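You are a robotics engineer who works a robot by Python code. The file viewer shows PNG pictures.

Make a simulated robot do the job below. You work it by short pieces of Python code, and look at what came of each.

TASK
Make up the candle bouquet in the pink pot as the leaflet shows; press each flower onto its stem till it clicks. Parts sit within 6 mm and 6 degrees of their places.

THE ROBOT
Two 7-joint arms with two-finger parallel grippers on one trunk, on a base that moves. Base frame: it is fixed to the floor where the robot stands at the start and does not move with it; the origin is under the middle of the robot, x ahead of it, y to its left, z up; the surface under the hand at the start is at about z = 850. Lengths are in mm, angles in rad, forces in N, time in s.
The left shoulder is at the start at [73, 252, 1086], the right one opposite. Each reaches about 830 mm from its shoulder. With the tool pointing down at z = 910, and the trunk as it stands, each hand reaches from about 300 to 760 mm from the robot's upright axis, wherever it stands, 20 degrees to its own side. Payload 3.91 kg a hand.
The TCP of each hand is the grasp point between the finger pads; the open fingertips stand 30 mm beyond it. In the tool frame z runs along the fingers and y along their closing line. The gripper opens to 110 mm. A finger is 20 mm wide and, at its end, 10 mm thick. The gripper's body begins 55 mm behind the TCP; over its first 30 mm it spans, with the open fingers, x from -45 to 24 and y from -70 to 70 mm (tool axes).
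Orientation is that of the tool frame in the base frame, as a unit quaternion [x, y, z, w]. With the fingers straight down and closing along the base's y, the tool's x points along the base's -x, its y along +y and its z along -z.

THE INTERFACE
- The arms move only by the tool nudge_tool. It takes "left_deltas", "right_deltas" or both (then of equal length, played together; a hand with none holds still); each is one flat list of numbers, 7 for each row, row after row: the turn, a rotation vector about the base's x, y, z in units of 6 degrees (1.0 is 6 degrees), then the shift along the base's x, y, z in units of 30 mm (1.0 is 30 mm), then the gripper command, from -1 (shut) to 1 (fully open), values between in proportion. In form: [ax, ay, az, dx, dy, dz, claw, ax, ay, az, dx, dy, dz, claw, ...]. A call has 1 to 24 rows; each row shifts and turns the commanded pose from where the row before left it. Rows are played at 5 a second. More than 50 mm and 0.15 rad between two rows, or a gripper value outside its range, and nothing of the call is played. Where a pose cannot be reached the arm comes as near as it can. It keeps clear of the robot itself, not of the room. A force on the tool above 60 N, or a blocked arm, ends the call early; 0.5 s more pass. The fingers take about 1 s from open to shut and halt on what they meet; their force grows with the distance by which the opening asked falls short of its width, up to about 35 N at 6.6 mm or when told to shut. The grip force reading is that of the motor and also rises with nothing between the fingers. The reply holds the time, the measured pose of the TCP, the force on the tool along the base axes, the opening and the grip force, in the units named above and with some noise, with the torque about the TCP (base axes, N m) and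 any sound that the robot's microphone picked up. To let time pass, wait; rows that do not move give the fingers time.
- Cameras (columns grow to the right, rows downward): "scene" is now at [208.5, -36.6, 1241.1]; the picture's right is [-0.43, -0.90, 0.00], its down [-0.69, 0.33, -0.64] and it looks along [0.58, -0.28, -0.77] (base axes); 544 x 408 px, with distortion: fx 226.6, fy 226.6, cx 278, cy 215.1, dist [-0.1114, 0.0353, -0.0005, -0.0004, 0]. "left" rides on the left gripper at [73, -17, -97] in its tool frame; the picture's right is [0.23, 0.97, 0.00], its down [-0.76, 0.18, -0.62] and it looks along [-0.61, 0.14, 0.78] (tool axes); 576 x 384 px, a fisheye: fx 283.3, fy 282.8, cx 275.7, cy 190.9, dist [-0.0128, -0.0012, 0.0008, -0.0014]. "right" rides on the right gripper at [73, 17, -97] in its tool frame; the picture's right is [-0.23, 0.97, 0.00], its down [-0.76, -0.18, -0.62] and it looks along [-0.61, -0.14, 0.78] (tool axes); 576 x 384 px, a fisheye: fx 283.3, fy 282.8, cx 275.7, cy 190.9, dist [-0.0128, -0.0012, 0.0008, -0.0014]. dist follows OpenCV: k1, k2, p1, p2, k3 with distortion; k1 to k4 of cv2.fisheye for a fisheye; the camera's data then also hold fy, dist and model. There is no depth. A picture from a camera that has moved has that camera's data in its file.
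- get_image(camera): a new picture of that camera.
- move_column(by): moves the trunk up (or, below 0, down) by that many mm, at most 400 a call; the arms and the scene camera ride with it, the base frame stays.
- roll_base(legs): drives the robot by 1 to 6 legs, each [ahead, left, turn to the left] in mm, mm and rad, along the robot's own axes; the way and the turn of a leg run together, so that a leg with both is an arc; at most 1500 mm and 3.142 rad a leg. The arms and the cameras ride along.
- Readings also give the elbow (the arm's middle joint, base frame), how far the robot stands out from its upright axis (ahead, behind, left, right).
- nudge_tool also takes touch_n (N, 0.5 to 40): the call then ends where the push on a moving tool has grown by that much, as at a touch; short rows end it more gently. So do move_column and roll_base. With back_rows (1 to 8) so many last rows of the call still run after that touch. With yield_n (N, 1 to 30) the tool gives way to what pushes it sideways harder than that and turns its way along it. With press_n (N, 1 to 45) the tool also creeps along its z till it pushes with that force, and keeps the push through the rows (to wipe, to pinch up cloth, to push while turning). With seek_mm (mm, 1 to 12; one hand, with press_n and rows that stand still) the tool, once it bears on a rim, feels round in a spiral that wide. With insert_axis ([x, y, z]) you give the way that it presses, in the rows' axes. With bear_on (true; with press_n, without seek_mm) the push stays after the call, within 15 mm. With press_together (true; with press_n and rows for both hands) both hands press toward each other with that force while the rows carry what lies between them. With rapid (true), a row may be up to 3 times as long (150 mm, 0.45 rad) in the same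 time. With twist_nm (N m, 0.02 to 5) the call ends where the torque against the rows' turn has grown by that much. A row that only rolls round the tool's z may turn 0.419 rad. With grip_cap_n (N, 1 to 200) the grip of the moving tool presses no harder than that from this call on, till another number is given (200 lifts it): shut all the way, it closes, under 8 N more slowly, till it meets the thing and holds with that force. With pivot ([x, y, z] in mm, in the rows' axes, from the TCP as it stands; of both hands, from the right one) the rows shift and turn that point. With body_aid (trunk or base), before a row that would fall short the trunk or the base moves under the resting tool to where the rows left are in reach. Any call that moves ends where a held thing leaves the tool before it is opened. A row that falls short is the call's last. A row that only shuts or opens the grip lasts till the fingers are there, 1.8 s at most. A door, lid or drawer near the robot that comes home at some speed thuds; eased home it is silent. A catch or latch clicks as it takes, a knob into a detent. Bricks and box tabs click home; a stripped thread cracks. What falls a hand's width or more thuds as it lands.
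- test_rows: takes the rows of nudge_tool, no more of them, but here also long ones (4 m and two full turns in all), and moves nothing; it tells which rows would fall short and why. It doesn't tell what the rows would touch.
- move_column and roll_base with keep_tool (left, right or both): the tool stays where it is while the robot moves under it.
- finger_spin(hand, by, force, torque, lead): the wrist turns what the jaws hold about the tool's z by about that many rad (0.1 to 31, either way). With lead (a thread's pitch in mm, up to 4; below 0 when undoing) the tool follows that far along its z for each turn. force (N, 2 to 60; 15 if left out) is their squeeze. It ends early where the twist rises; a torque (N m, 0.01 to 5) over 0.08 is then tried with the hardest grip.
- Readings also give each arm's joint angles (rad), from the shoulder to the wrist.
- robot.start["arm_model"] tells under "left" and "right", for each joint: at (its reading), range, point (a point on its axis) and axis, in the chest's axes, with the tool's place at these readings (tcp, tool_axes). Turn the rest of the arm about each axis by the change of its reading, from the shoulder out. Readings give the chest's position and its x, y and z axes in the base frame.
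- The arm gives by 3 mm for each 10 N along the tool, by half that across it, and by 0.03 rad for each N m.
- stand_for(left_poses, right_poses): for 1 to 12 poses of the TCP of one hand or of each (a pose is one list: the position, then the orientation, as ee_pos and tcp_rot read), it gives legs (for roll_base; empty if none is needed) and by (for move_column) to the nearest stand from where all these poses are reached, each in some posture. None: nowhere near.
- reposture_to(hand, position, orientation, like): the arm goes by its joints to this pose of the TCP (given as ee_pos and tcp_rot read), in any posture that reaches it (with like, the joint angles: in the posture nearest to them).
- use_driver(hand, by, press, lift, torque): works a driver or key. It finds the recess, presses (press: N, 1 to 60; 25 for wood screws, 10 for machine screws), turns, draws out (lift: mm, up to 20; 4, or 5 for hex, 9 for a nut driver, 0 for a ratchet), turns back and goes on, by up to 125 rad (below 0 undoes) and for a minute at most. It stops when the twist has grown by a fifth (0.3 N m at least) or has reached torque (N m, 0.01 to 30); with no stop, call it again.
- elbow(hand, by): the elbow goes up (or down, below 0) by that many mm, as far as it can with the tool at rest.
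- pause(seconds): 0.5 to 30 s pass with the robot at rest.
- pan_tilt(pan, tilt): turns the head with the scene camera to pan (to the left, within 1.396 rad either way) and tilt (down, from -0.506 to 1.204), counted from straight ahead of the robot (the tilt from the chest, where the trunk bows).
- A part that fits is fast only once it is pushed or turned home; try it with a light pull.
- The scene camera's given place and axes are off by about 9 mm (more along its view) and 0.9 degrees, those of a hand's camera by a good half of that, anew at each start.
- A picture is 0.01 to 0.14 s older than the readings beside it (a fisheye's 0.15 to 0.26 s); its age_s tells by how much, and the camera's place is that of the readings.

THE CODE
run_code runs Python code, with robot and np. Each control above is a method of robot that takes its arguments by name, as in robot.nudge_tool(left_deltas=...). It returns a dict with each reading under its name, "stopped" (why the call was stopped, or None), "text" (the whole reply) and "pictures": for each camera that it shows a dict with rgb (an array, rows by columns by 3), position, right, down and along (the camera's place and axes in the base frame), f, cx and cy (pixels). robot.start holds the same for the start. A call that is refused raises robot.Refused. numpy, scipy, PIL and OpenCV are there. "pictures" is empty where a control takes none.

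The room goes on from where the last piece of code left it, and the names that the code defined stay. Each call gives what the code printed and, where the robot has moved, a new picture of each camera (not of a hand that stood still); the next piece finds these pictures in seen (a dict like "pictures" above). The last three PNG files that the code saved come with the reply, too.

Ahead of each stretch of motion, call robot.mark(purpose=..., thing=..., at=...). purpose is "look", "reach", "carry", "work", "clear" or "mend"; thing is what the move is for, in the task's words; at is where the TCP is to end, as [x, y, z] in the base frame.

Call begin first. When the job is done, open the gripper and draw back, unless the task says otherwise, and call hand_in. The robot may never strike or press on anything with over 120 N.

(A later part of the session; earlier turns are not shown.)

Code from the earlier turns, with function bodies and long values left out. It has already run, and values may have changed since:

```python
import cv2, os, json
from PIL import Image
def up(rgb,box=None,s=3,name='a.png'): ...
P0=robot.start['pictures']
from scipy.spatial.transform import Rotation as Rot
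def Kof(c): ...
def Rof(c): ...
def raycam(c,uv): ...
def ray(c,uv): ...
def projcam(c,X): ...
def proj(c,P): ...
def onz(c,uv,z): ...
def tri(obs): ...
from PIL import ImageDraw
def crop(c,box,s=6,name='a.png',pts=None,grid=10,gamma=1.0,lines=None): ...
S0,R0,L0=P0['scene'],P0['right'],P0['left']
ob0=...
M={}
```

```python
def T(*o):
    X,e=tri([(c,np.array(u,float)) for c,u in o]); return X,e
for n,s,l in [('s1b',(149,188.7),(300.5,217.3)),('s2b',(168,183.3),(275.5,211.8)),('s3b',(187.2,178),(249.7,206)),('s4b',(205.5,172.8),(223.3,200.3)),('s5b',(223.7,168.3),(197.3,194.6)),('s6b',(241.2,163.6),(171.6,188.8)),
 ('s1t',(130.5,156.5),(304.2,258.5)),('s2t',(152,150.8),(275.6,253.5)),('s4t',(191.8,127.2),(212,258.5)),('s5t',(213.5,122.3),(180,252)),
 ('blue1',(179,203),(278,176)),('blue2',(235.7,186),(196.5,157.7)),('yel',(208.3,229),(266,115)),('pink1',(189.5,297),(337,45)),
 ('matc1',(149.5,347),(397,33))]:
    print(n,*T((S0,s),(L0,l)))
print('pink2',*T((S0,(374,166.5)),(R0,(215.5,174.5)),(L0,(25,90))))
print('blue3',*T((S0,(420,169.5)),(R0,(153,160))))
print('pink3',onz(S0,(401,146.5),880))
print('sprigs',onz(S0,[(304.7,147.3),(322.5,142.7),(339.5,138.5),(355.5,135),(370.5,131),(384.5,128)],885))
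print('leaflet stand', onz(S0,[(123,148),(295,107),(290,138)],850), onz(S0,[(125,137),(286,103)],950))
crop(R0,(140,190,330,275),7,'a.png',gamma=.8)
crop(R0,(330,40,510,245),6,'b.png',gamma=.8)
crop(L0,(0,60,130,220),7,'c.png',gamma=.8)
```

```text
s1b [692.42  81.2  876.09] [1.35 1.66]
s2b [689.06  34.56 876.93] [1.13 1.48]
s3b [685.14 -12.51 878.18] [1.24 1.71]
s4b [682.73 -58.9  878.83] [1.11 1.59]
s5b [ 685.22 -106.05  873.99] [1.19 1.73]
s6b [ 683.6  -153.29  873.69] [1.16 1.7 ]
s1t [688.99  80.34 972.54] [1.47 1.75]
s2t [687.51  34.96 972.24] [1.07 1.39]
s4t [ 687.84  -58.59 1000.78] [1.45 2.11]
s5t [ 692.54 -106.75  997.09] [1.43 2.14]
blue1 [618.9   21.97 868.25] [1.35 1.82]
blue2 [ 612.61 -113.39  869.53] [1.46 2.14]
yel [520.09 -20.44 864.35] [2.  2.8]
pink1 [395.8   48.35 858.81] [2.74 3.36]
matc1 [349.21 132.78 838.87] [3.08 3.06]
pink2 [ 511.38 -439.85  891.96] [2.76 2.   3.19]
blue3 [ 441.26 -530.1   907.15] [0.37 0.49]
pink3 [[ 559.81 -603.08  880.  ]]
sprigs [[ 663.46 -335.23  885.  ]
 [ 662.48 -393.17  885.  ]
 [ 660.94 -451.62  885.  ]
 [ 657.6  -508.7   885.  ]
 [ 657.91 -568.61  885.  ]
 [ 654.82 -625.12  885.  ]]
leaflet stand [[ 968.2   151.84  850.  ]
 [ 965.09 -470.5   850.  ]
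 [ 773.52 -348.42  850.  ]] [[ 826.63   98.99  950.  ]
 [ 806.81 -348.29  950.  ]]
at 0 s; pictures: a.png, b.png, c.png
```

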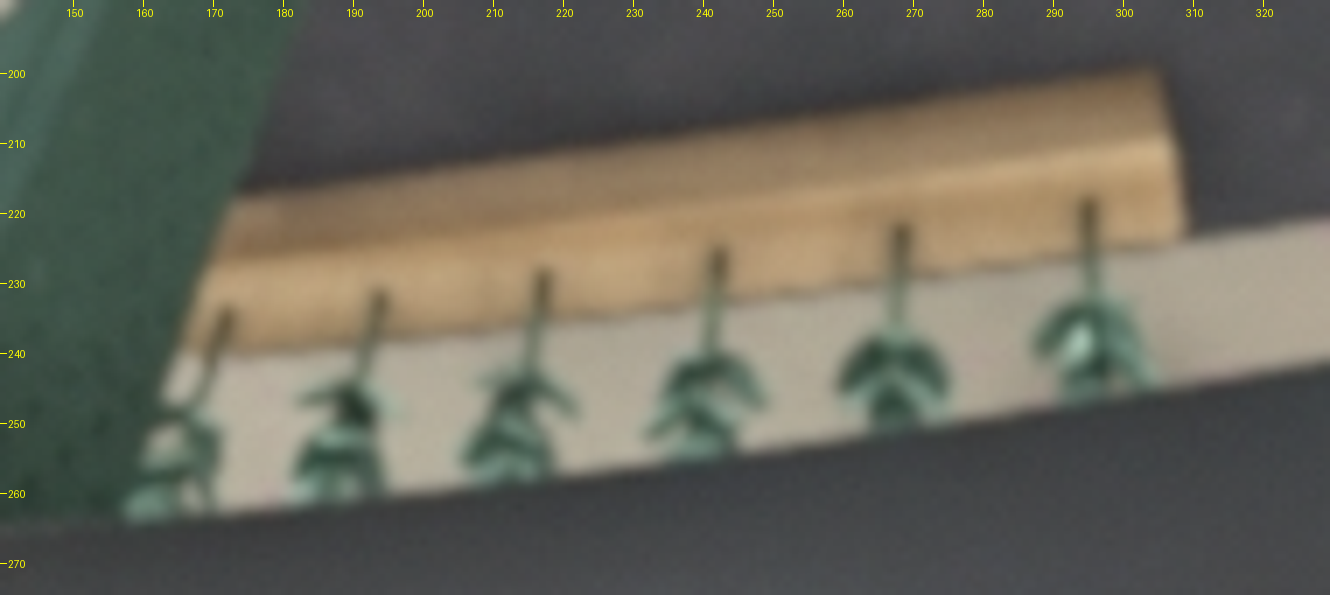

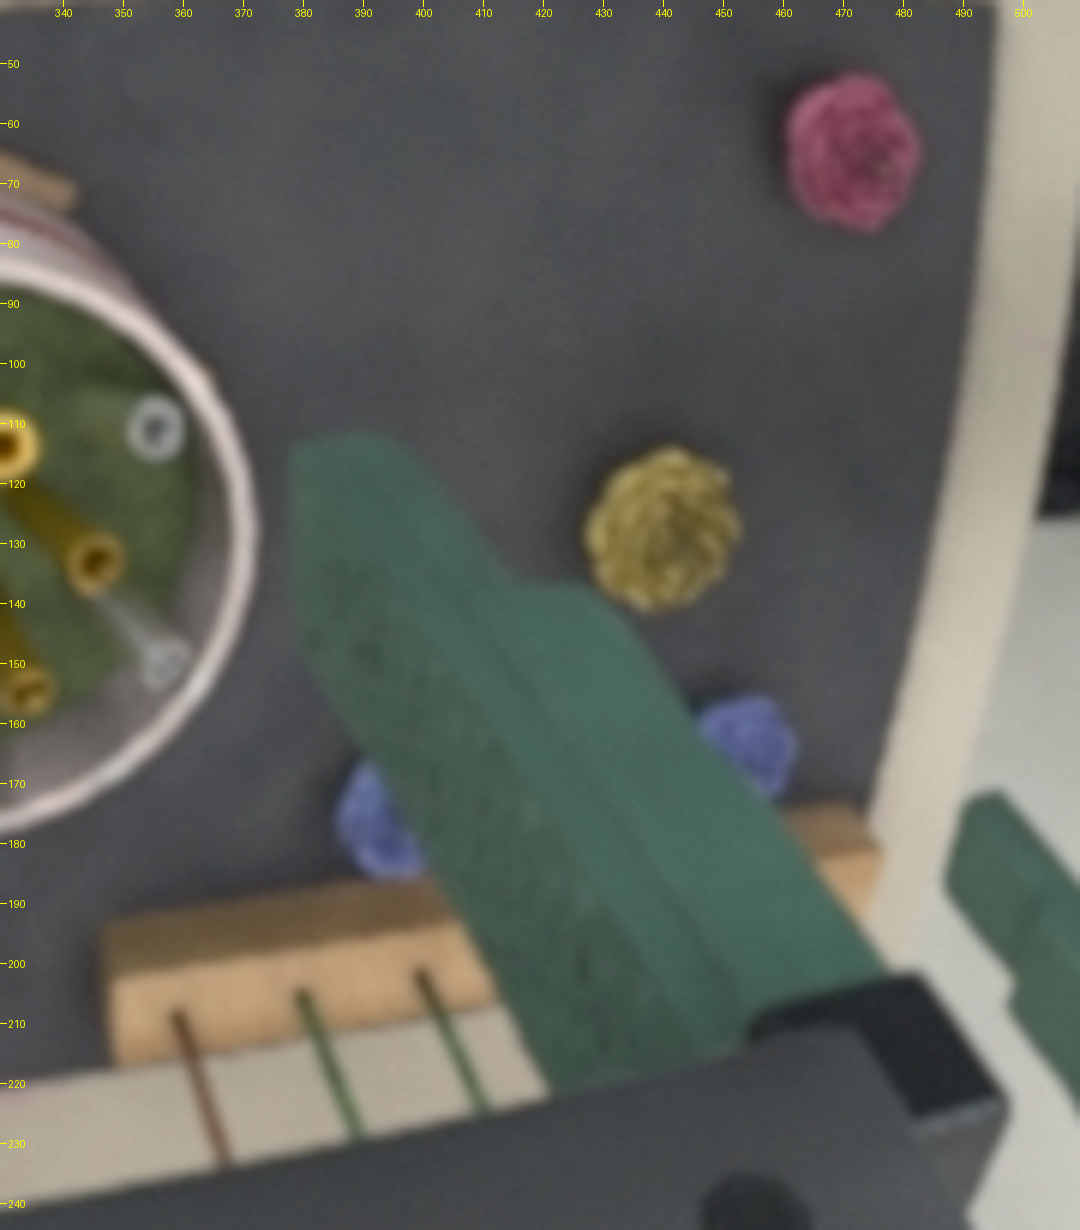

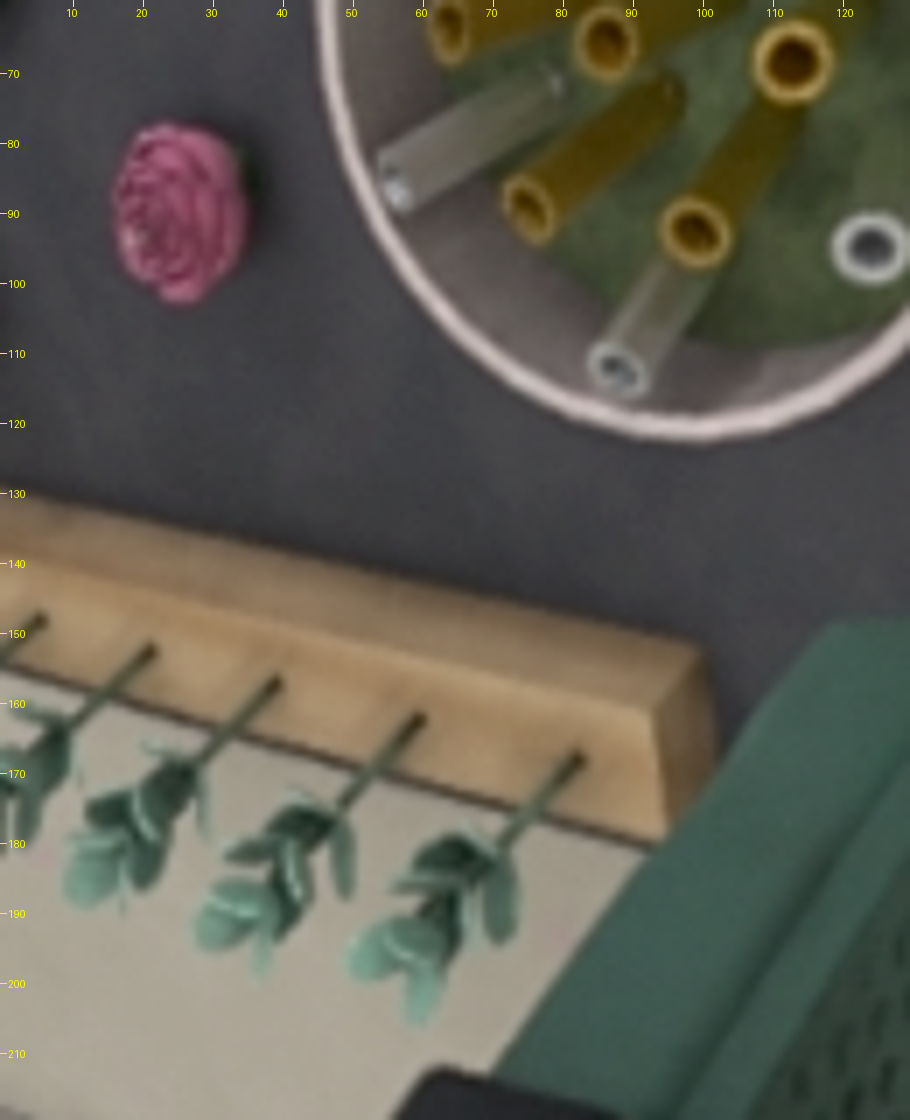

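```python
from scipy.optimize import least_squares
AM=robot.start['arm_model']
print(robot.start['chest position'],robot.start['chest axes'])
def rv(a,t):
    a=np.asarray(a,float); a=a/np.linalg.norm(a); K=np.array([[0,-a[2],a[1]],[a[2],0,-a[0]],[-a[1],a[0],0]])
    return np.eye(3)+np.sin(t)*K+(1-np.cos(t))*K@K
def fk(h,q,chest):
    m=AM[h]; R=np.eye(3); t=np.zeros(3); pts=[]; axs=[]
    for i in range(7):
        p=np.array(m['point'][i]); a=np.array(m['axis'][i])
        pts.append(R@p+t); axs.append(R@a)
        Ri=rv(a,q[i]-m['at'][i]); t=R@(p-Ri@p)+t; R=R@Ri
    tcp=R@np.array(m['tcp'])+t; Rt=R@np.array(m['tool_axes']).T
    cp,cR=chest
    return cR@tcp+cp, cR@Rt, np.array(pts)@cR.T+cp, np.array(axs)@cR.T
def chest_of(r): return (np.array(r['chest position'],float),np.array(r['chest axes'],float).T)
CH0=chest_of(robot.start)
for h in ['left','right']:
    p,R,pts,ax=fk(h,robot.start[h+'_joint angles'],CH0); print(p,R,pts)
def ik(h,p,R,chest,q0,it=60,wq=0.0):
    lo,hi=np.array(AM[h]['range']).T; q=np.clip(np.array(q0,float),lo+.01,hi-.01)
    for k in range(it):
        pp,RR,pts,ax=fk(h,q,chest)
        e=np.r_[(p-pp)/200,Rot.from_matrix(R@RR.T).as_rotvec()]
        J=np.r_[np.cross(ax,pp-pts).T/200,ax.T]
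        mid=(lo+hi)/2; hw=(hi-lo)/2
        g=-((q-mid)/hw)**5*wq
        w=np.ones(7)
        for rep in range(3):
            Jw=J*w; Ji=Jw.T@np.linalg.inv(Jw@Jw.T+1e-3*np.eye(6))
            dq=w*(Ji@e+(np.eye(7)-Ji@Jw)@g*(k<it-10))
            bad=((q>=hi-.011)&(dq>0))|((q<=lo+.011)&(dq<0))
            if not bad.any(): break
            w[bad]=0
        n=np.abs(dq).max()
        if n>.3: dq*=.3/n
        q=np.clip(q+dq,lo+.01,hi-.01)
        if n<1e-4: break
    pp,RR,pts,ax=fk(h,q,chest)
    return q,np.linalg.norm(p-pp),np.degrees(np.linalg.norm(Rot.from_matrix(R@RR.T).as_rotvec()))
Rdown=np.diag([-1.,1,-1])
def pose(p,R): return [float(x) for x in p]+[float(x) for x in Rot.from_matrix(R).as_quat()]
# tube tilt first estimate from the tube feet
for n,s,r,l in [('o',(326.7,202.5),(314.5,125.5),(102.5,57)),('a',(326.8,214),(323,109.5),(113,40.3)),('e',(338.5,198.5),(297.5,127.5),(86,55.3)),('f',(339,209),(304,112),(92,38.5))]:
    X,e=T((S0,s),(R0,r),(L0,l)); d=M[n]-X; print(n,X,e,d,np.degrees(np.arctan2(np.hypot(*d[:2]),d[2])))
print(robot.stand_for(left_poses=[pose([688,81,980],Rdown),pose([688,-59,1100],Rdown),pose([685,-200,980],Rdown),pose([449,-251,1150],Rdown)],right_poses=[pose([449,-251,1150],Rdown),pose([560,-600,880],Rdown)]))
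```

```text
[55.8, -0.1, 1095.6] [[0.8595, 0.0, -0.5112], [0.0, 1.0, 0.0], [0.5112, 0.0, 0.8595]]
[ 431.78  -21.67 1145.38] [[-1. -0.  0.]
 [-0.  1.  0.]
 [-0.  0. -1.]] [[  72.99  181.9  1085.38]
 [  72.99  251.9  1085.38]
 [ 167.97  259.83 1115.25]
 [ 388.01  250.65 1196.83]
 [ 421.33  167.1  1246.44]
 [ 431.57  -21.64 1335.46]
 [ 431.62  -21.62 1280.44]]
[ 325.9  -283.26 1199.77] [[-1. -0.  0.]
 [-0.  1. -0.]
 [-0. -0. -1.]] [[  72.99 -182.1  1085.38]
 [  72.99 -252.1  1085.38]
 [  72.87 -324.42 1154.28]
 [  96.29 -480.27 1328.41]
 [ 176.39 -427.06 1364.58]
 [ 325.76 -283.25 1389.73]
 [ 325.88 -283.25 1334.74]]
o [ 448.68 -253.57  907.06] [2.91 2.07 3.88] [-0.54  1.44 41.54] 2.121220948559512
a [ 424.43 -237.18  906.87] [3.32 2.2  4.3 ] [-8.77  5.73 39.72] 14.769263310652526
e [ 445.72 -279.82  909.86] [2.93 2.35 4.05] [  0.71 -11.51  37.2 ] 17.22128528708403
f [ 421.4  -265.64  911.74] [2.17 2.38 4.02] [-7.66 -4.67 34.79] 14.464337353971516
{'stopped': None, 'text': 'legs: None\nby: None', 'legs': None, 'by': None, 'pictures': {}}
at 0 s; pictures: scene
```

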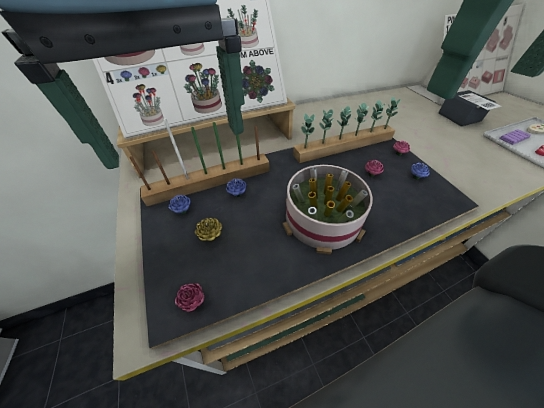

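```python
def Rtool(pitch=0,yaw=0,roll=0):
    # pitch: tool z leans from straight down towards heading yaw (deg); roll about tool z
    return rv([0,0,1],np.radians(yaw))@rv([0,1,0],-np.radians(pitch))@Rdown@rv([0,0,1],np.radians(roll))
def sf(**k):
    try: print(robot.stand_for(**k)['text'].replace('\n','; '))
    except Exception as e: print('ERR',e)
sf(right_poses=[pose([688,81,980],Rdown)])
sf(right_poses=[pose([688,-59,1050],Rdown)])
sf(right_poses=[pose([750,-250,950],Rdown)])
sf(right_poses=[pose([850,-250,950],Rdown)])
sf(left_poses=[pose([688,-59,1050],Rdown),pose([449,-251,1150],Rdown)])
sf(left_poses=[pose([688,-59,1050],Rdown)])
sf(left_poses=[pose([449,-251,1150],Rdown)])
sf(right_poses=[pose([449,-251,1180],Rdown)])
sf(right_poses=[pose([688,81,980],Rtool(20,25)),pose([688,81,1080],Rtool(20,25)),pose([449,-251,1150],Rtool(20,0)),pose([560,-600,880],Rdown),pose([619,22,880],Rdown)])
```

```text
legs: [[75.0, 150.0, 0.0], [0.0, 0.0, 0.262]]; by: 0.0
legs: [[75.0, 150.0, 0.0], [0.0, 0.0, 0.262]]; by: 0.0
legs: [[0.0, -75.0, 0.0], [0.0, 0.0, 1.047]]; by: 0.0
legs: [[600.0, 450.0, 0.0]]; by: 0.0
legs: [[0.0, 0.0, -1.047]]; by: 0.0
legs: [[0.0, 0.0, -1.047]]; by: 0.0
legs: [[0.0, -225.0, 0.0]]; by: 100.0
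legs: []; by: 0.0
legs: [[0.0, 0.0, 0.524]]; by: 0.0
at 0 s; pictures: scene
```

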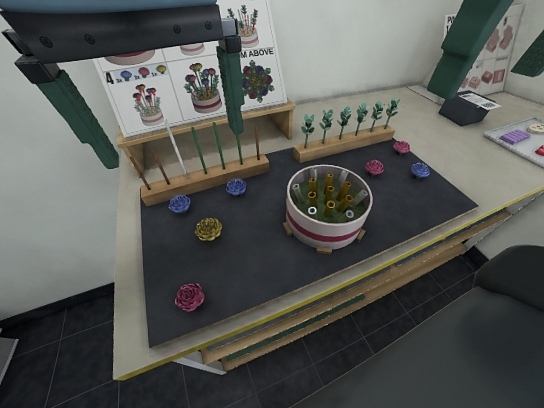

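```python
def chest_at(x,y,yaw,dz=0):
    Rz=rv([0,0,1],np.radians(yaw)); return (Rz@CH0[0]+[x,y,dz],Rz@CH0[1])
def axis_of(az,tilt):
    a,t=np.radians(az),np.radians(tilt); return np.array([np.cos(a)*np.sin(t),np.sin(a)*np.sin(t),np.cos(t)])
def Rtilt(az,tilt): return rv([-np.sin(np.radians(az)),np.cos(np.radians(az)),0],np.radians(tilt))
C=np.array([449,-251,945.])
PL=[]
for y,zt in [(81,972),(34,972),(-12,1030),(-59,1000),(-200,972)]:
    PL+= [('rack%d'%y,np.array([686,y,zt-10.]),Rdown),('rackup%d'%y,np.array([686,y,zt+40.]),Rdown)]
for az in [27,87,147,-33,-93,-153]:
    m=C+38.7*axis_of(az,90)
    for s in [55,150]:
        PL.append(('stem%d_%d'%(az,s),m+s*axis_of(az,15),Rtilt(az,15)@Rdown))
    yaw=(az-90+90)%180-90
    PL.append(('fl%d'%az,m+140*axis_of(az,15),Rtilt(az,15)@Rtool(0,yaw)))
    m=C+64*axis_of(az-30,90)
    for s in [75,140]:
        PL.append(('spr%d_%d'%(az-30,s),m+s*axis_of(az-30,22),Rtilt(az-30,22)@Rdown))
PL+=[('ctr',C+[0,0,200],Rdown),('sprig6',np.array([657,-625,975.]),Rdown),('sprig6u',np.array([657,-625,1020.]),Rdown),('sprig1',np.array([663,-335,975.]),Rdown)]
for p in [(619,22),(613,-113),(520,-20),(396,48),(511,-440),(440,-540),(560,-600)]: PL.append(('flower%s'%(p,),np.array([*p,895.]),Rdown))
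qR=robot.start['right_joint angles']
lo,hi=np.array(AM['right']['range']).T
for st in [(0,0,0),(0,0,15),(0,0,20),(0,0,25),(0,0,30),(0,-50,25),(0,-50,30)]:
    ch=chest_at(*st); bad=[]
    for n,p,R in PL:
        q,ep,er=ik('right',p,R,ch,qR,wq=.1)
        mg=np.minimum(q-lo,hi-q)
        if ep>1 or er>.5: bad.append('%s(%.0f,%.0f)'%(n,ep,er))
        elif mg.min()<.06: bad.append('%s[j%d]'%(n,mg.argmin()+1))
    print(st,bad)
```

```text
(0, 0, 0) ['rack81(322,51)', 'rackup81(289,47)', 'rack34(280,46)', 'rackup34(216,35)', 'rack-12(242,41)', 'rackup-12(199,35)', 'rack-59(198,34)', 'rackup-59(204,36)', 'rack-200(98,17)', 'rackup-200(80,15)', 'stem27_55[j2]', 'stem27_150(5,1)', 'fl27(2,0)', 'spr-3_75[j2]', 'spr-3_140(12,3)', 'stem87_55[j2]', 'stem87_150(5,1)', 'fl87(2,0)', 'spr57_75(24,5)', 'spr57_140(45,10)', 'spr117_75[j2]', 'spr117_140(21,5)', 'spr-183_75(11,3)', 'spr-183_140(4,1)', 'sprig6(55,6)', 'sprig6u(61,6)', 'sprig1(1,0)', 'flower(619, 22)(216,35)', 'flower(613, -113)(104,17)', 'flower(520, -20)(105,17)', 'flower(396, 48)(163,32)']
(0, 0, 15) ['rack81(137,23)', 'rackup81(149,25)', 'rack34(114,19)', 'rackup34(81,15)', 'rack-12(66,13)', 'rackup-12(56,11)', 'rack-59(41,7)', 'rackup-59(45,9)', 'stem147_55(5,1)', 'stem-153_55(3,1)', 'stem-153_150[j6]', 'spr-183_75(41,11)', 'spr-183_140(31,7)', 'sprig6(20,3)', 'sprig6u(28,3)', 'flower(619, 22)(68,12)', 'flower(520, -20)[j2]', 'flower(396, 48)(37,7)']
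(0, 0, 20) ['rack81(112,19)', 'rackup81(66,15)', 'rack34(69,12)', 'rackup34(69,13)', 'rack-12(32,6)', 'rackup-12(36,7)', 'rack-59[j2]', 'rackup-59[j2]', 'stem147_55(16,4)', 'stem147_150[j4]', 'fl147[j4]', 'spr117_75[j4]', 'stem-93_150[j6]', 'fl-93[j6]', 'stem-153_55(10,3)', 'stem-153_150[j6]', 'fl-153[j4]', 'spr-183_75(50,12)', 'spr-183_140(38,8)', 'sprig6(15,2)', 'sprig6u(22,3)', 'flower(619, 22)(6,1)', 'flower(396, 48)(19,4)']
(0, 0, 25) ['rack81(59,10)', 'rackup81(63,11)', 'rack34(5,1)', 'rackup34(16,3)', 'rack-12[j2]', 'rackup-12[j2]', 'stem147_55(25,6)', 'stem147_150(3,1)', 'fl147(7,1)', 'spr117_75(7,2)', 'spr-63_75[j6]', 'spr-63_140(1,1)', 'stem-93_150[j6]', 'fl-93[j6]', 'stem-153_55(15,4)', 'stem-153_150[j6]', 'fl-153[j4]', 'spr-183_75(57,14)', 'spr-183_140(44,9)', 'sprig6(10,2)', 'sprig6u(17,3)', 'flower(396, 48)[j2]']
(0, 0, 30) ['rack81[j2]', 'rackup81(3,1)', 'stem147_55(33,8)', 'stem147_150(10,2)', 'fl147(14,3)', 'spr117_75(19,5)', 'spr117_140[j4]', 'stem-33_55[j6]', 'fl-33(12,5)', 'spr-63_75[j6]', 'spr-63_140(1,0)', 'stem-93_150[j6]', 'fl-93[j6]', 'stem-153_55(18,5)', 'stem-153_150[j6]', 'fl-153[j4]', 'spr-183_75(61,14)', 'spr-183_140(47,9)', 'sprig6(5,1)', 'sprig6u(12,3)']
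(0, -50, 25) ['rack81(110,19)', 'rackup81(88,16)', 'rack34(62,11)', 'rackup34(65,12)', 'rack-12(23,4)', 'rackup-12(32,6)', 'rack-59[j2]', 'rackup-59[j2]', 'stem147_55(22,6)', 'stem147_150[j4]', 'fl147(2,0)', 'spr117_75[j4]', 'spr-63_140[j6]', 'stem-93_150[j6]', 'fl-93[j6]', 'spr-123_75(1,0)', 'stem-153_55(24,6)', 'stem-153_150(2,0)', 'fl-153(5,1)', 'spr-183_75(61,14)', 'spr-183_140(48,9)', 'sprig6u[j6]', 'flower(619, 22)(1,0)', 'flower(396, 48)(32,7)']
(0, -50, 30) ['rack81(53,9)', 'rackup81(60,11)', 'rack34[j2]', 'rackup34(9,2)', 'rackup-12[j2]', 'stem147_55(32,8)', 'stem147_150(7,2)', 'fl147(11,2)', 'spr117_75(6,2)', 'spr-63_140[j6]', 'stem-93_150[j6]', 'fl-93[j6]', 'spr-123_75(3,1)', 'stem-153_55(30,8)', 'stem-153_150(5,1)', 'fl-153(9,2)', 'spr-183_75(69,16)', 'spr-183_140(55,10)', 'sprig6u[j6]', 'flower(396, 48)[j2]']
at 0 s; pictures: none, as the robot has not moved
```

```python
rng=np.random.default_rng(0)
def ikall(h,p,R,ch,n=40):
    lo,hi=np.array(AM[h]['range']).T; out=[]
    for i in range(n):
        q,ep,er=ik(h,p,R,ch,lo+(hi-lo)*rng.random(7),it=50,wq=.1)
        if ep<1 and er<.5: out.append(q)
    return np.array(out)
ch=chest_at(0,0,20)
sol=ikall('right',np.array([500,-100,1050.]),Rdown,ch)
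for q in sol[np.argsort(sol[:,1])]: print(q,fk('right',q,ch)[2][3])
```

```text
[ 2.37  0.98 -1.4   2.01  1.88 -1.85  1.44] [ 433.56 -386.19 1145.37]
[ 2.38  0.98 -1.41  2.01  1.88 -1.85  1.44] [ 433.02 -386.54 1146.85]
[ 2.41  0.98 -1.45  2.01 -1.25  1.83 -1.71] [ 431.39 -387.47 1151.38]
[ 2.41  0.98 -1.45  2.01 -1.25  1.83 -1.71] [ 431.13 -387.62 1152.08]
[ 2.44  0.98 -1.49  2.01  1.9  -1.81  1.43] [ 429.2  -388.72 1156.95]
[ 2.51  0.98 -1.57  2.01  1.92 -1.77  1.41] [ 425.01 -390.53 1167.62]
[-0.39  2.18  1.28  2.01  1.99 -1.64  1.36] [ 408.44 -392.82 1206.28]
[-0.18  2.24  1.01  2.01  2.08 -1.51  1.29] [ 389.99 -388.34 1244.23]
[-0.17  2.24  1.    2.01  2.08 -1.5   1.29] [ 389.03 -387.94 1246.1 ]
[-0.1   2.27  0.9   2.01 -1.02  1.45 -1.88] [ 380.97 -383.83 1261.37]
[-0.09  2.28  0.88  2.01  2.13 -1.44  1.25] [ 379.42 -383.09 1264.05]
[-0.08  2.28  0.87  2.01  2.13 -1.44  1.25] [ 378.49 -382.55 1265.73]
[-0.07  2.29  0.86  2.01  2.14 -1.43  1.24] [ 377.24 -381.79 1267.97]
at 0 s; pictures: none, as the robot has not moved
```

```python
qA=np.array([2.44,0.98,-1.49,2.01,1.9,-1.81,1.43]); qA2=np.array([2.41,0.98,-1.45,2.01,-1.25,1.83,-1.71])
def evalst(st,PL,h='right',seed=qA):
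    ch=chest_at(*st); bad=[]; lo,hi=np.array(AM[h]['range']).T
    for n,p,R in PL:
        q,ep,er=ik(h,p,R,ch,seed,wq=.1)
        mg=np.minimum(q-lo,hi-q)
        if ep>1 or er>.5: bad.append('%s(%.0f,%.0f)'%(n,ep,er))
        elif mg.min()<.06: bad.append('%s[j%d]'%(n,mg.argmin()+1))
    print(st,bad)
for st in [(0,0,0),(0,0,10),(0,0,15),(0,0,20),(0,50,10),(0,50,15),(0,-50,20)]: evalst(st,PL)
```

```text
(0, 0, 0) ['rack81(70,5)', 'rackup81(72,5)', 'rack34(37,2)', 'rackup34(41,2)', 'rack-12(26,1)', 'rackup-12(36,2)', 'rack-59(9,1)', 'rackup-59(16,1)', 'stem27_150[j6]', 'spr-3_140[j6]', 'spr57_140[j6]', 'spr-183_75(11,3)', 'spr-183_140(4,1)', 'ctr[j6]', 'sprig6(51,2)', 'sprig6u(56,2)']
(0, 0, 10) ['rack81(13,0)', 'rackup81(19,1)', 'stem27_150[j6]', 'fl27[j6]', 'spr-3_75[j6]', 'spr-3_140[j6]', 'stem87_150[j6]', 'fl87[j6]', 'spr57_140[j6]', 'stem147_55[j4]', 'stem147_150[j6]', 'stem-33_150[j6]', 'fl-33[j6]', 'spr-63_140[j6]', 'stem-153_55[j4]', 'spr-183_75(32,8)', 'spr-183_140(23,5)', 'ctr[j6]', 'sprig6(26,1)', 'sprig6u(33,2)']
(0, 0, 15) ['stem27_150[j6]', 'fl27[j6]', 'spr-3_75[j6]', 'spr-3_140[j6]', 'stem87_150[j6]', 'fl87[j6]', 'spr57_75[j6]', 'spr57_140[j6]', 'stem147_55(5,1)', 'stem147_150[j6]', 'fl147[j6]', 'spr117_140[j6]', 'stem-33_150[j6]', 'fl-33[j6]', 'spr-63_140[j6]', 'stem-153_55(3,1)', 'spr-183_75(41,11)', 'spr-183_140(31,7)', 'ctr[j1]', 'sprig6(20,1)', 'sprig6u(22,2)']
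(0, 0, 20) ['stem27_55[j6]', 'stem27_150[j6]', 'fl27[j6]', 'spr-3_75[j6]', 'spr-3_140[j6]', 'stem87_55[j6]', 'stem87_150[j6]', 'fl87[j6]', 'spr57_75[j6]', 'spr57_140[j6]', 'stem147_55(16,4)', 'stem147_150[j6]', 'fl147[j6]', 'spr117_75[j4]', 'spr117_140[j6]', 'stem-33_150(4,1)', 'fl-33[j1]', 'spr-63_140[j6]', 'stem-153_55(10,3)', 'fl-153[j4]', 'spr-183_75(50,12)', 'spr-183_140(37,9)', 'ctr(17,5)', 'sprig6(16,1)', 'sprig6u(24,2)']
(0, 50, 10) ['stem27_150[j6]', 'fl27[j6]', 'spr-3_75[j6]', 'spr-3_140[j6]', 'stem87_150[j6]', 'fl87[j6]', 'spr57_75[j6]', 'spr57_140[j6]', 'stem147_55[j4]', 'stem147_150[j6]', 'fl147[j6]', 'spr117_140[j6]', 'stem-33_150[j6]', 'fl-33[j6]', 'spr-63_140[j6]', 'stem-93_150[j6]', 'spr-183_75(27,7)', 'spr-183_140(18,4)', 'ctr[j6]', 'sprig6(51,3)', 'sprig6u(59,3)']
(0, 50, 15) ['stem27_55[j6]', 'stem27_150[j6]', 'fl27[j6]', 'spr-3_75[j6]', 'spr-3_140[j6]', 'stem87_55[j6]', 'stem87_150[j6]', 'fl87[j6]', 'spr57_75[j6]', 'spr57_140[j6]', 'stem147_55(6,2)', 'stem147_150[j6]', 'fl147[j6]', 'spr117_75[j6]', 'spr117_140[j6]', 'stem-33_150(2,0)', 'fl-33[j6]', 'spr-63_140(6,1)', 'stem-93_150[j6]', 'stem-153_55[j4]', 'spr-183_75(35,9)', 'spr-183_140(24,6)', 'ctr(17,5)', 'sprig6(49,2)', 'sprig6u(57,3)']
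(0, -50, 20) ['stem27_150[j6]', 'fl27[j6]', 'spr-3_75[j6]', 'spr-3_140[j6]', 'stem87_150[j6]', 'fl87[j6]', 'spr57_75[j6]', 'spr57_140[j6]', 'stem147_55(11,3)', 'stem147_150[j6]', 'fl147[j6]', 'spr117_140[j6]', 'stem-33_150[j6]', 'fl-33[j6]', 'spr-63_140[j6]', 'spr-123_75[j4]', 'stem-153_55(17,4)', 'stem-153_150[j4]', 'fl-153[j4]', 'spr-183_75(51,13)', 'spr-183_140(39,8)', 'ctr[j6]']
at 0 s; pictures: none, as the robot has not moved
```

```python
qL=np.array(robot.start['left_joint angles'])
def mk(h,pitch,yaw,fp=0):
    PL=[]
    if h=='left':
        G=Rtool(pitch,yaw)
        for y,zt in [(81,972),(34,972),(-12,1030),(-59,1000),(-153,1000),(-200,972)]:
            PL+= [('rack%d'%y,np.array([686,y,zt-10.]),G),('rackup%d'%y,np.array([686,y,zt+40.]),G)]
        for az in [27,87,147,-33,-93,-153]:
            m=C+38.7*axis_of(az,90)
            for s in [55,150]:
                PL.append(('stem%d_%d'%(az,s),m+s*axis_of(az,15),Rtilt(az,15)@G))
        PL+=[('ctr',C+[0,0,175],G)]
        for p in [(619,22),(613,-113),(520,-20),(396,48)]: PL.append(('flower%s'%(p,),np.array([*p,895.]),Rtool(fp,yaw)))
    else:
        G=Rtool(pitch,yaw)
        for az in [27,87,147,-33,-93,-153]:
            m=C+64*axis_of(az-30,90)
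            for s in [75,140]:
                PL.append(('spr%d_%d'%(az-30,s),m+s*axis_of(az-30,22),Rtilt(az-30,22)@G))
        PL+=[('sprig6',np.array([657,-625,975.]),G),('sprig6u',np.array([657,-625,1020.]),G),('sprig1',np.array([663,-335,975.]),G),('sprig1u',np.array([663,-335,1020.]),G)]
        for p in [(511,-440),(440,-540),(560,-600)]: PL.append(('flower%s'%(p,),np.array([*p,895.]),Rtool(fp,yaw)))
    for az in [27,87,147,-33,-93,-153]:
        m=C+38.7*axis_of(az,90)
        PL.append(('fl%d'%az,m+145*axis_of(az,15),Rtilt(az,15)@Rtool(fp,yaw)))
    PL+=[('flctr',C+[0,0,180],Rtool(fp,yaw))]
    return PL
for dz in [0,100]:
  for y in [-200,-250]:
    for pitch in [0,20]:
        print('dz',dz,'pitch',pitch)
        evalst((0,y,0,dz),mk('left',pitch,-20),'left',qL)
        evalst((0,y,0,dz),mk('right',pitch,20),'right',qA)
```

```text
dz 0 pitch 0
(0, -200, 0, 0) ['rack-153(10,0)', 'rackup-153(19,1)', 'rack-200(23,1)', 'rackup-200(28,1)', 'stem-33_150(1,0)', 'stem-93_150[j2]', 'fl-33[j6]']
(0, -200, 0, 0) ['spr-3_140[j6]', 'spr57_140[j6]']
dz 0 pitch 20
(0, -200, 0, 0) ['fl-33[j6]']
(0, -200, 0, 0) ['spr-123_75(6,2)', 'spr-123_140[j4]', 'spr-183_75(1,0)', 'spr-183_140[j4]']
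dz 0 pitch 0
(0, -250, 0, 0) ['rackup-153(5,0)', 'rack-200(6,0)', 'rackup-200(13,1)', 'stem-33_150[j6]', 'fl-33[j6]']
(0, -250, 0, 0) ['spr-3_140[j6]', 'spr57_75[j6]', 'spr57_140(12,3)', 'fl27[j6]']
dz 0 pitch 20
(0, -250, 0, 0) ['fl-33[j6]']
(0, -250, 0, 0) ['spr-123_75[j4]', 'spr-123_140[j4]', 'fl27[j6]']
dz 100 pitch 0
(0, -200, 0, 100) ['rack-153(4,0)', 'rackup-153(7,1)', 'rack-200(21,1)', 'rackup-200(20,1)']
(0, -200, 0, 100) []
dz 100 pitch 20
(0, -200, 0, 100) []
(0, -200, 0, 100) ['spr-123_75(14,3)', 'spr-123_140(21,5)', 'spr-183_75(7,2)', 'spr-183_140(13,3)']
dz 100 pitch 0
(0, -250, 0, 100) ['rack-200(4,0)', 'rackup-200(3,0)']
(0, -250, 0, 100) ['spr57_140(4,1)']
dz 100 pitch 20
(0, -250, 0, 100) []
(0, -250, 0, 100) ['spr-123_75(5,1)', 'spr-123_140(15,4)']
at 0 s; pictures: none, as the robot has not moved
```

```python
print('edge scene',onz(S0,[(113,378),(200,346),(333,290),(466,217),(543,186)],847))
print('edge right',onz(R0,[(515,31),(400,24),(250,40),(130,72),(10,135)],847))
print('edge left',onz(L0,[(432,39),(360,8)],847))
print('wall',onz(S0,[(300,102),(400,87),(500,92),(543,100)],847))
print('shelf',onz(S0,[(205,362),(510,215)],750), onz(S0,[(225,370),(465,252)],600))
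print(robot.stand_for(left_poses=[pose([685,-200,980],Rtool(15,-20)),pose([685,81,980],Rtool(15,-20)),pose([449,-251,1130],Rtool(0,-20))],right_poses=[pose([449,-251,1130],Rtool(0,20)),pose([657,-625,1000],Rtool(0,20))])['text'])
up(np.rot90(R0['rgb'],2),None,2.5,'a.png')
```

```text
edge scene [[ 324.28  181.1   847.  ]
 [ 314.55   49.1   847.  ]
 [ 303.14 -191.47  847.  ]
 [ 303.85 -583.01  847.  ]
 [ 278.94 -894.84  847.  ]]
edge right [[ 323.63  188.41  847.  ]
 [ 315.87  -78.1   847.  ]
 [ 304.58 -319.87  847.  ]
 [ 289.86 -535.1   847.  ]
 [ 277.91 -959.97  847.  ]]
edge left [[334.77 191.48 847.  ]
 [334.84  70.8  847.  ]]
wall [[ 1003.44  -514.57   847.  ]
 [  973.53 -1051.16   847.  ]
 [  742.61 -1497.88   847.  ]
 [  598.57 -1564.84   847.  ]]
shelf [[ 309.23   68.68  750.  ]
 [ 269.04 -857.32  750.  ]] [[ 303.07   60.76  600.  ]
 [ 262.24 -776.47  600.  ]]
legs: None
by: None
at 0 s; pictures: scene, a.png
```

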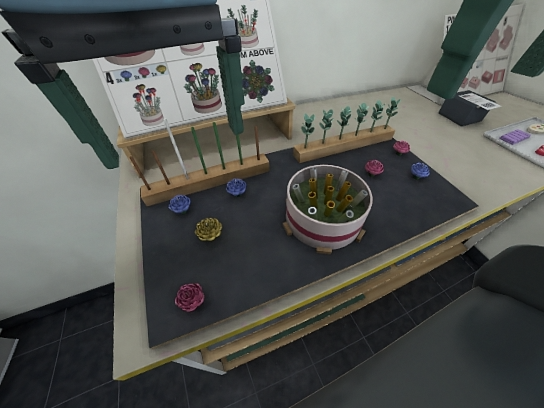

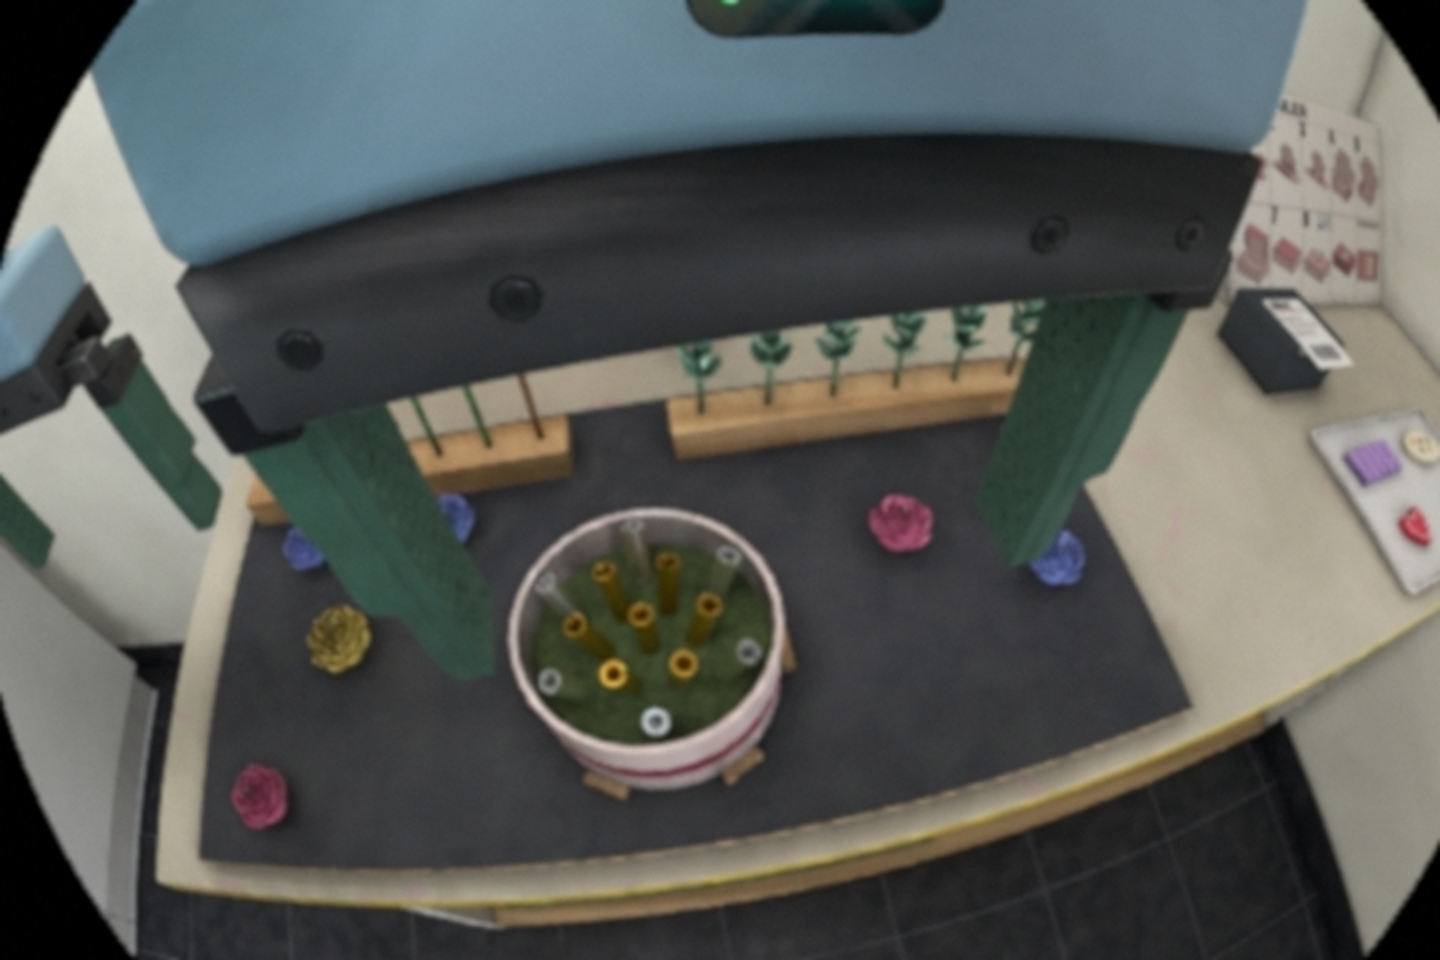

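```python
sf(left_poses=[pose([685,-200,980],Rtool(15,-20)),pose([685,81,980],Rtool(15,-20)),pose([449,-251,1130],Rtool(0,-20))])
sf(right_poses=[pose([449,-251,1130],Rtool(0,20)),pose([657,-625,1000],Rtool(0,20))])
sf(left_poses=[pose([685,-200,980],Rtool(25,-20)),pose([685,81,980],Rtool(25,-20)),pose([449,-251,1130],Rtool(0,-20))],right_poses=[pose([449,-251,1130],Rtool(0,20)),pose([657,-625,1000],Rtool(20,20))])
sf(left_poses=[pose([449,-251,1130],Rtool(0,-20))],right_poses=[pose([449,-251,1130],Rtool(0,20))])
sf(left_poses=[pose([685,-200,980],Rtool(25,-20)),pose([685,81,980],Rtool(25,-20))],right_poses=[pose([657,-625,1000],Rtool(20,20))])
sf(left_poses=[pose([685,-150,980],Rtool(0,-20))],right_poses=[pose([657,-625,1000],Rtool(0,20))])
sf(left_poses=[pose([500,0,1300],Rtool(0,-20))],right_poses=[pose([500,-500,1300],Rtool(0,20))])
```

```text
legs: [[0.0, -150.0, 0.0], [0.0, 0.0, -0.524]]; by: 0.0
legs: [[0.0, -300.0, 0.0], [0.0, 0.0, 0.524]]; by: 0.0
legs: [[0.0, -150.0, 0.0]]; by: 0.0
legs: [[0.0, -75.0, 0.0], [0.0, 0.0, -0.262]]; by: 100.0
legs: [[0.0, -300.0, 0.0]]; by: 0.0
legs: None; by: None
legs: [[0.0, -225.0, 0.0]]; by: 100.0
at 0 s; pictures: scene
```

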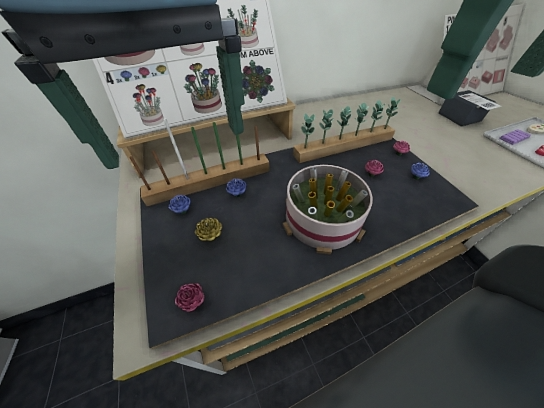

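```python
r=robot.get_image(camera='left'); print(r.keys()); print(r['text'])
import time
SN={}
def snap(cam,name=None,n=4):
    ps=[robot.get_image(camera=cam)['pictures'][cam] for i in range(n)]
    c=dict(ps[-1]); c['rgb']=np.mean([p['rgb'].astype(np.float32) for p in ps],0)
    for k in ['position','right','down','along']: c[k]=np.mean([p[k] for p in ps],0)
    c['cam']=cam; c['sd']=np.std([p['position'] for p in ps],0)
    if name: SN[name]=c
    return c
t=time.time()
for cam in ['scene','left','right']:
    c=snap(cam,cam[0].upper()+'0'); print(cam,c['position'],c['sd'],c['along'])
print(time.time()-t)
```

```text
dict_keys(['stopped', 'text', 'taken', 'pictures'])
taken
scene [ 208.5  -36.6 1241.1] [0. 0. 0.] [ 0.58 -0.28 -0.77]
left [ 359.8  -39.5 1243.7] [0. 0. 0.] [ 0.61  0.14 -0.78]
right [ 253.7 -266.1 1298.2] [0. 0. 0.] [ 0.61 -0.14 -0.78]
4.7998456954956055
at 0 s; pictures: none, as the robot has not moved
```

```python
LOG=[]
robot.mark(purpose="reach",thing="stand in front of the pink pot, to reach stems and sprigs",at=[432,-252,1146])
r=robot.roll_base(legs=[[0,-230,0]]); LOG.append(r); print(r['text'])
for cam in ['scene','left','right']:
    c=snap(cam,cam[0].upper()+'1'); print(cam,c['position'],c['sd'],c['along'])
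```

```text
time: 2.7
left_ee_pos: [431.4, -250.1, 1144.1]
left_tcp_rot: [0.001, 1.0, 0.0, 0.0]
left_wrist_force: [0.1, -0.6, 0.5]
left_moment: [-0.01, 0.02, 0.04]
left_grip_width: 109.9
left_finger_force: 0.0
left_joint angles: [2.412, 0.079, -1.166, 1.468, 1.857, -2.011, 1.518]
left_elbow: [391.0, 19.6, 1194.8]
right_ee_pos: [325.6, -511.7, 1200.4]
right_tcp_rot: [0.002, 1.0, 0.0, 0.0]
right_wrist_force: [0.4, 0.9, 0.1]
right_moment: [-0.05, 0.0, 0.02]
right_grip_width: 110.1
right_finger_force: 0.0
right_joint angles: [0.538, 2.332, 0.665, 2.0, 2.531, -1.691, 0.766]
right_elbow: [96.1, -708.7, 1327.4]
trunk travel left (down, up): [-350.0, 164.0]
robot x, y, heading: [-0.2, -225.1, -0.003]
stands out: [483.0, 306.0, 321.0, 560.0]
chest position: [56.3, -227.5, 1095.8]
chest axes: [[0.8595, -0.0028, -0.5112], [0.0029, 1.0, -0.0005], [0.5112, -0.0011, 0.8595]]
head pan, tilt: [-0.445, 0.878]
scene [ 208.1 -264.7 1241.2] [0. 0. 0.] [ 0.58 -0.28 -0.77]
left [ 358.3 -267.3 1243.9] [0. 0. 0.] [ 0.61  0.14 -0.78]
right [ 252.5 -494.8 1296.4] [0. 0. 0.] [ 0.61 -0.14 -0.78]
at 3 s; pictures: scene, right, left
```

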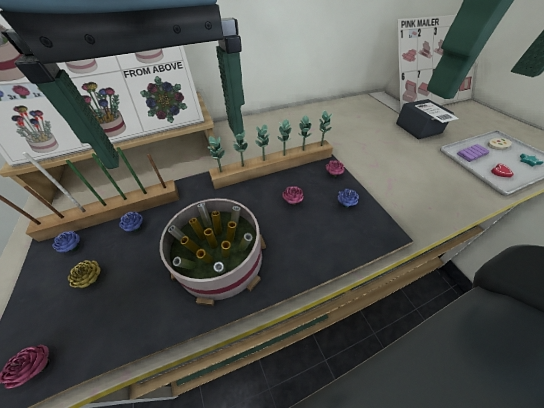

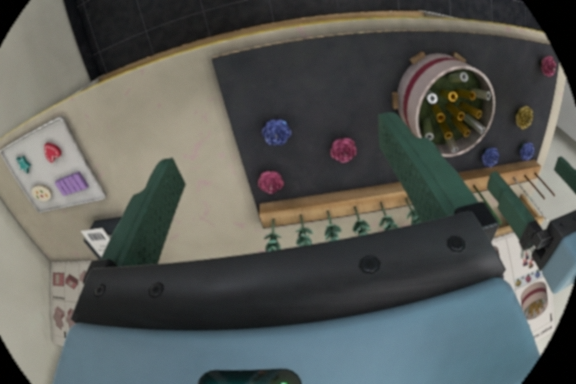

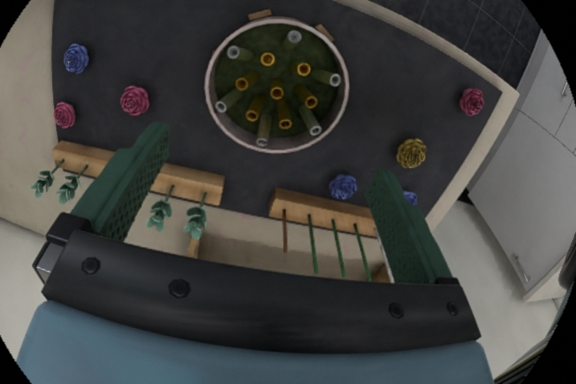

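```python
S0,L0,R0,S1,L1,R1=[SN[k] for k in ['S0','L0','R0','S1','L1','R1']]
crop(S1,(0,30,230,190),6,'a.png')
crop(S0,(80,0,310,160),6,'b.png')
crop(L1,(195,5,360,165),7,'c.png',gamma=.8)
```

```text
at 3 s; pictures: a.png, b.png, c.png
```

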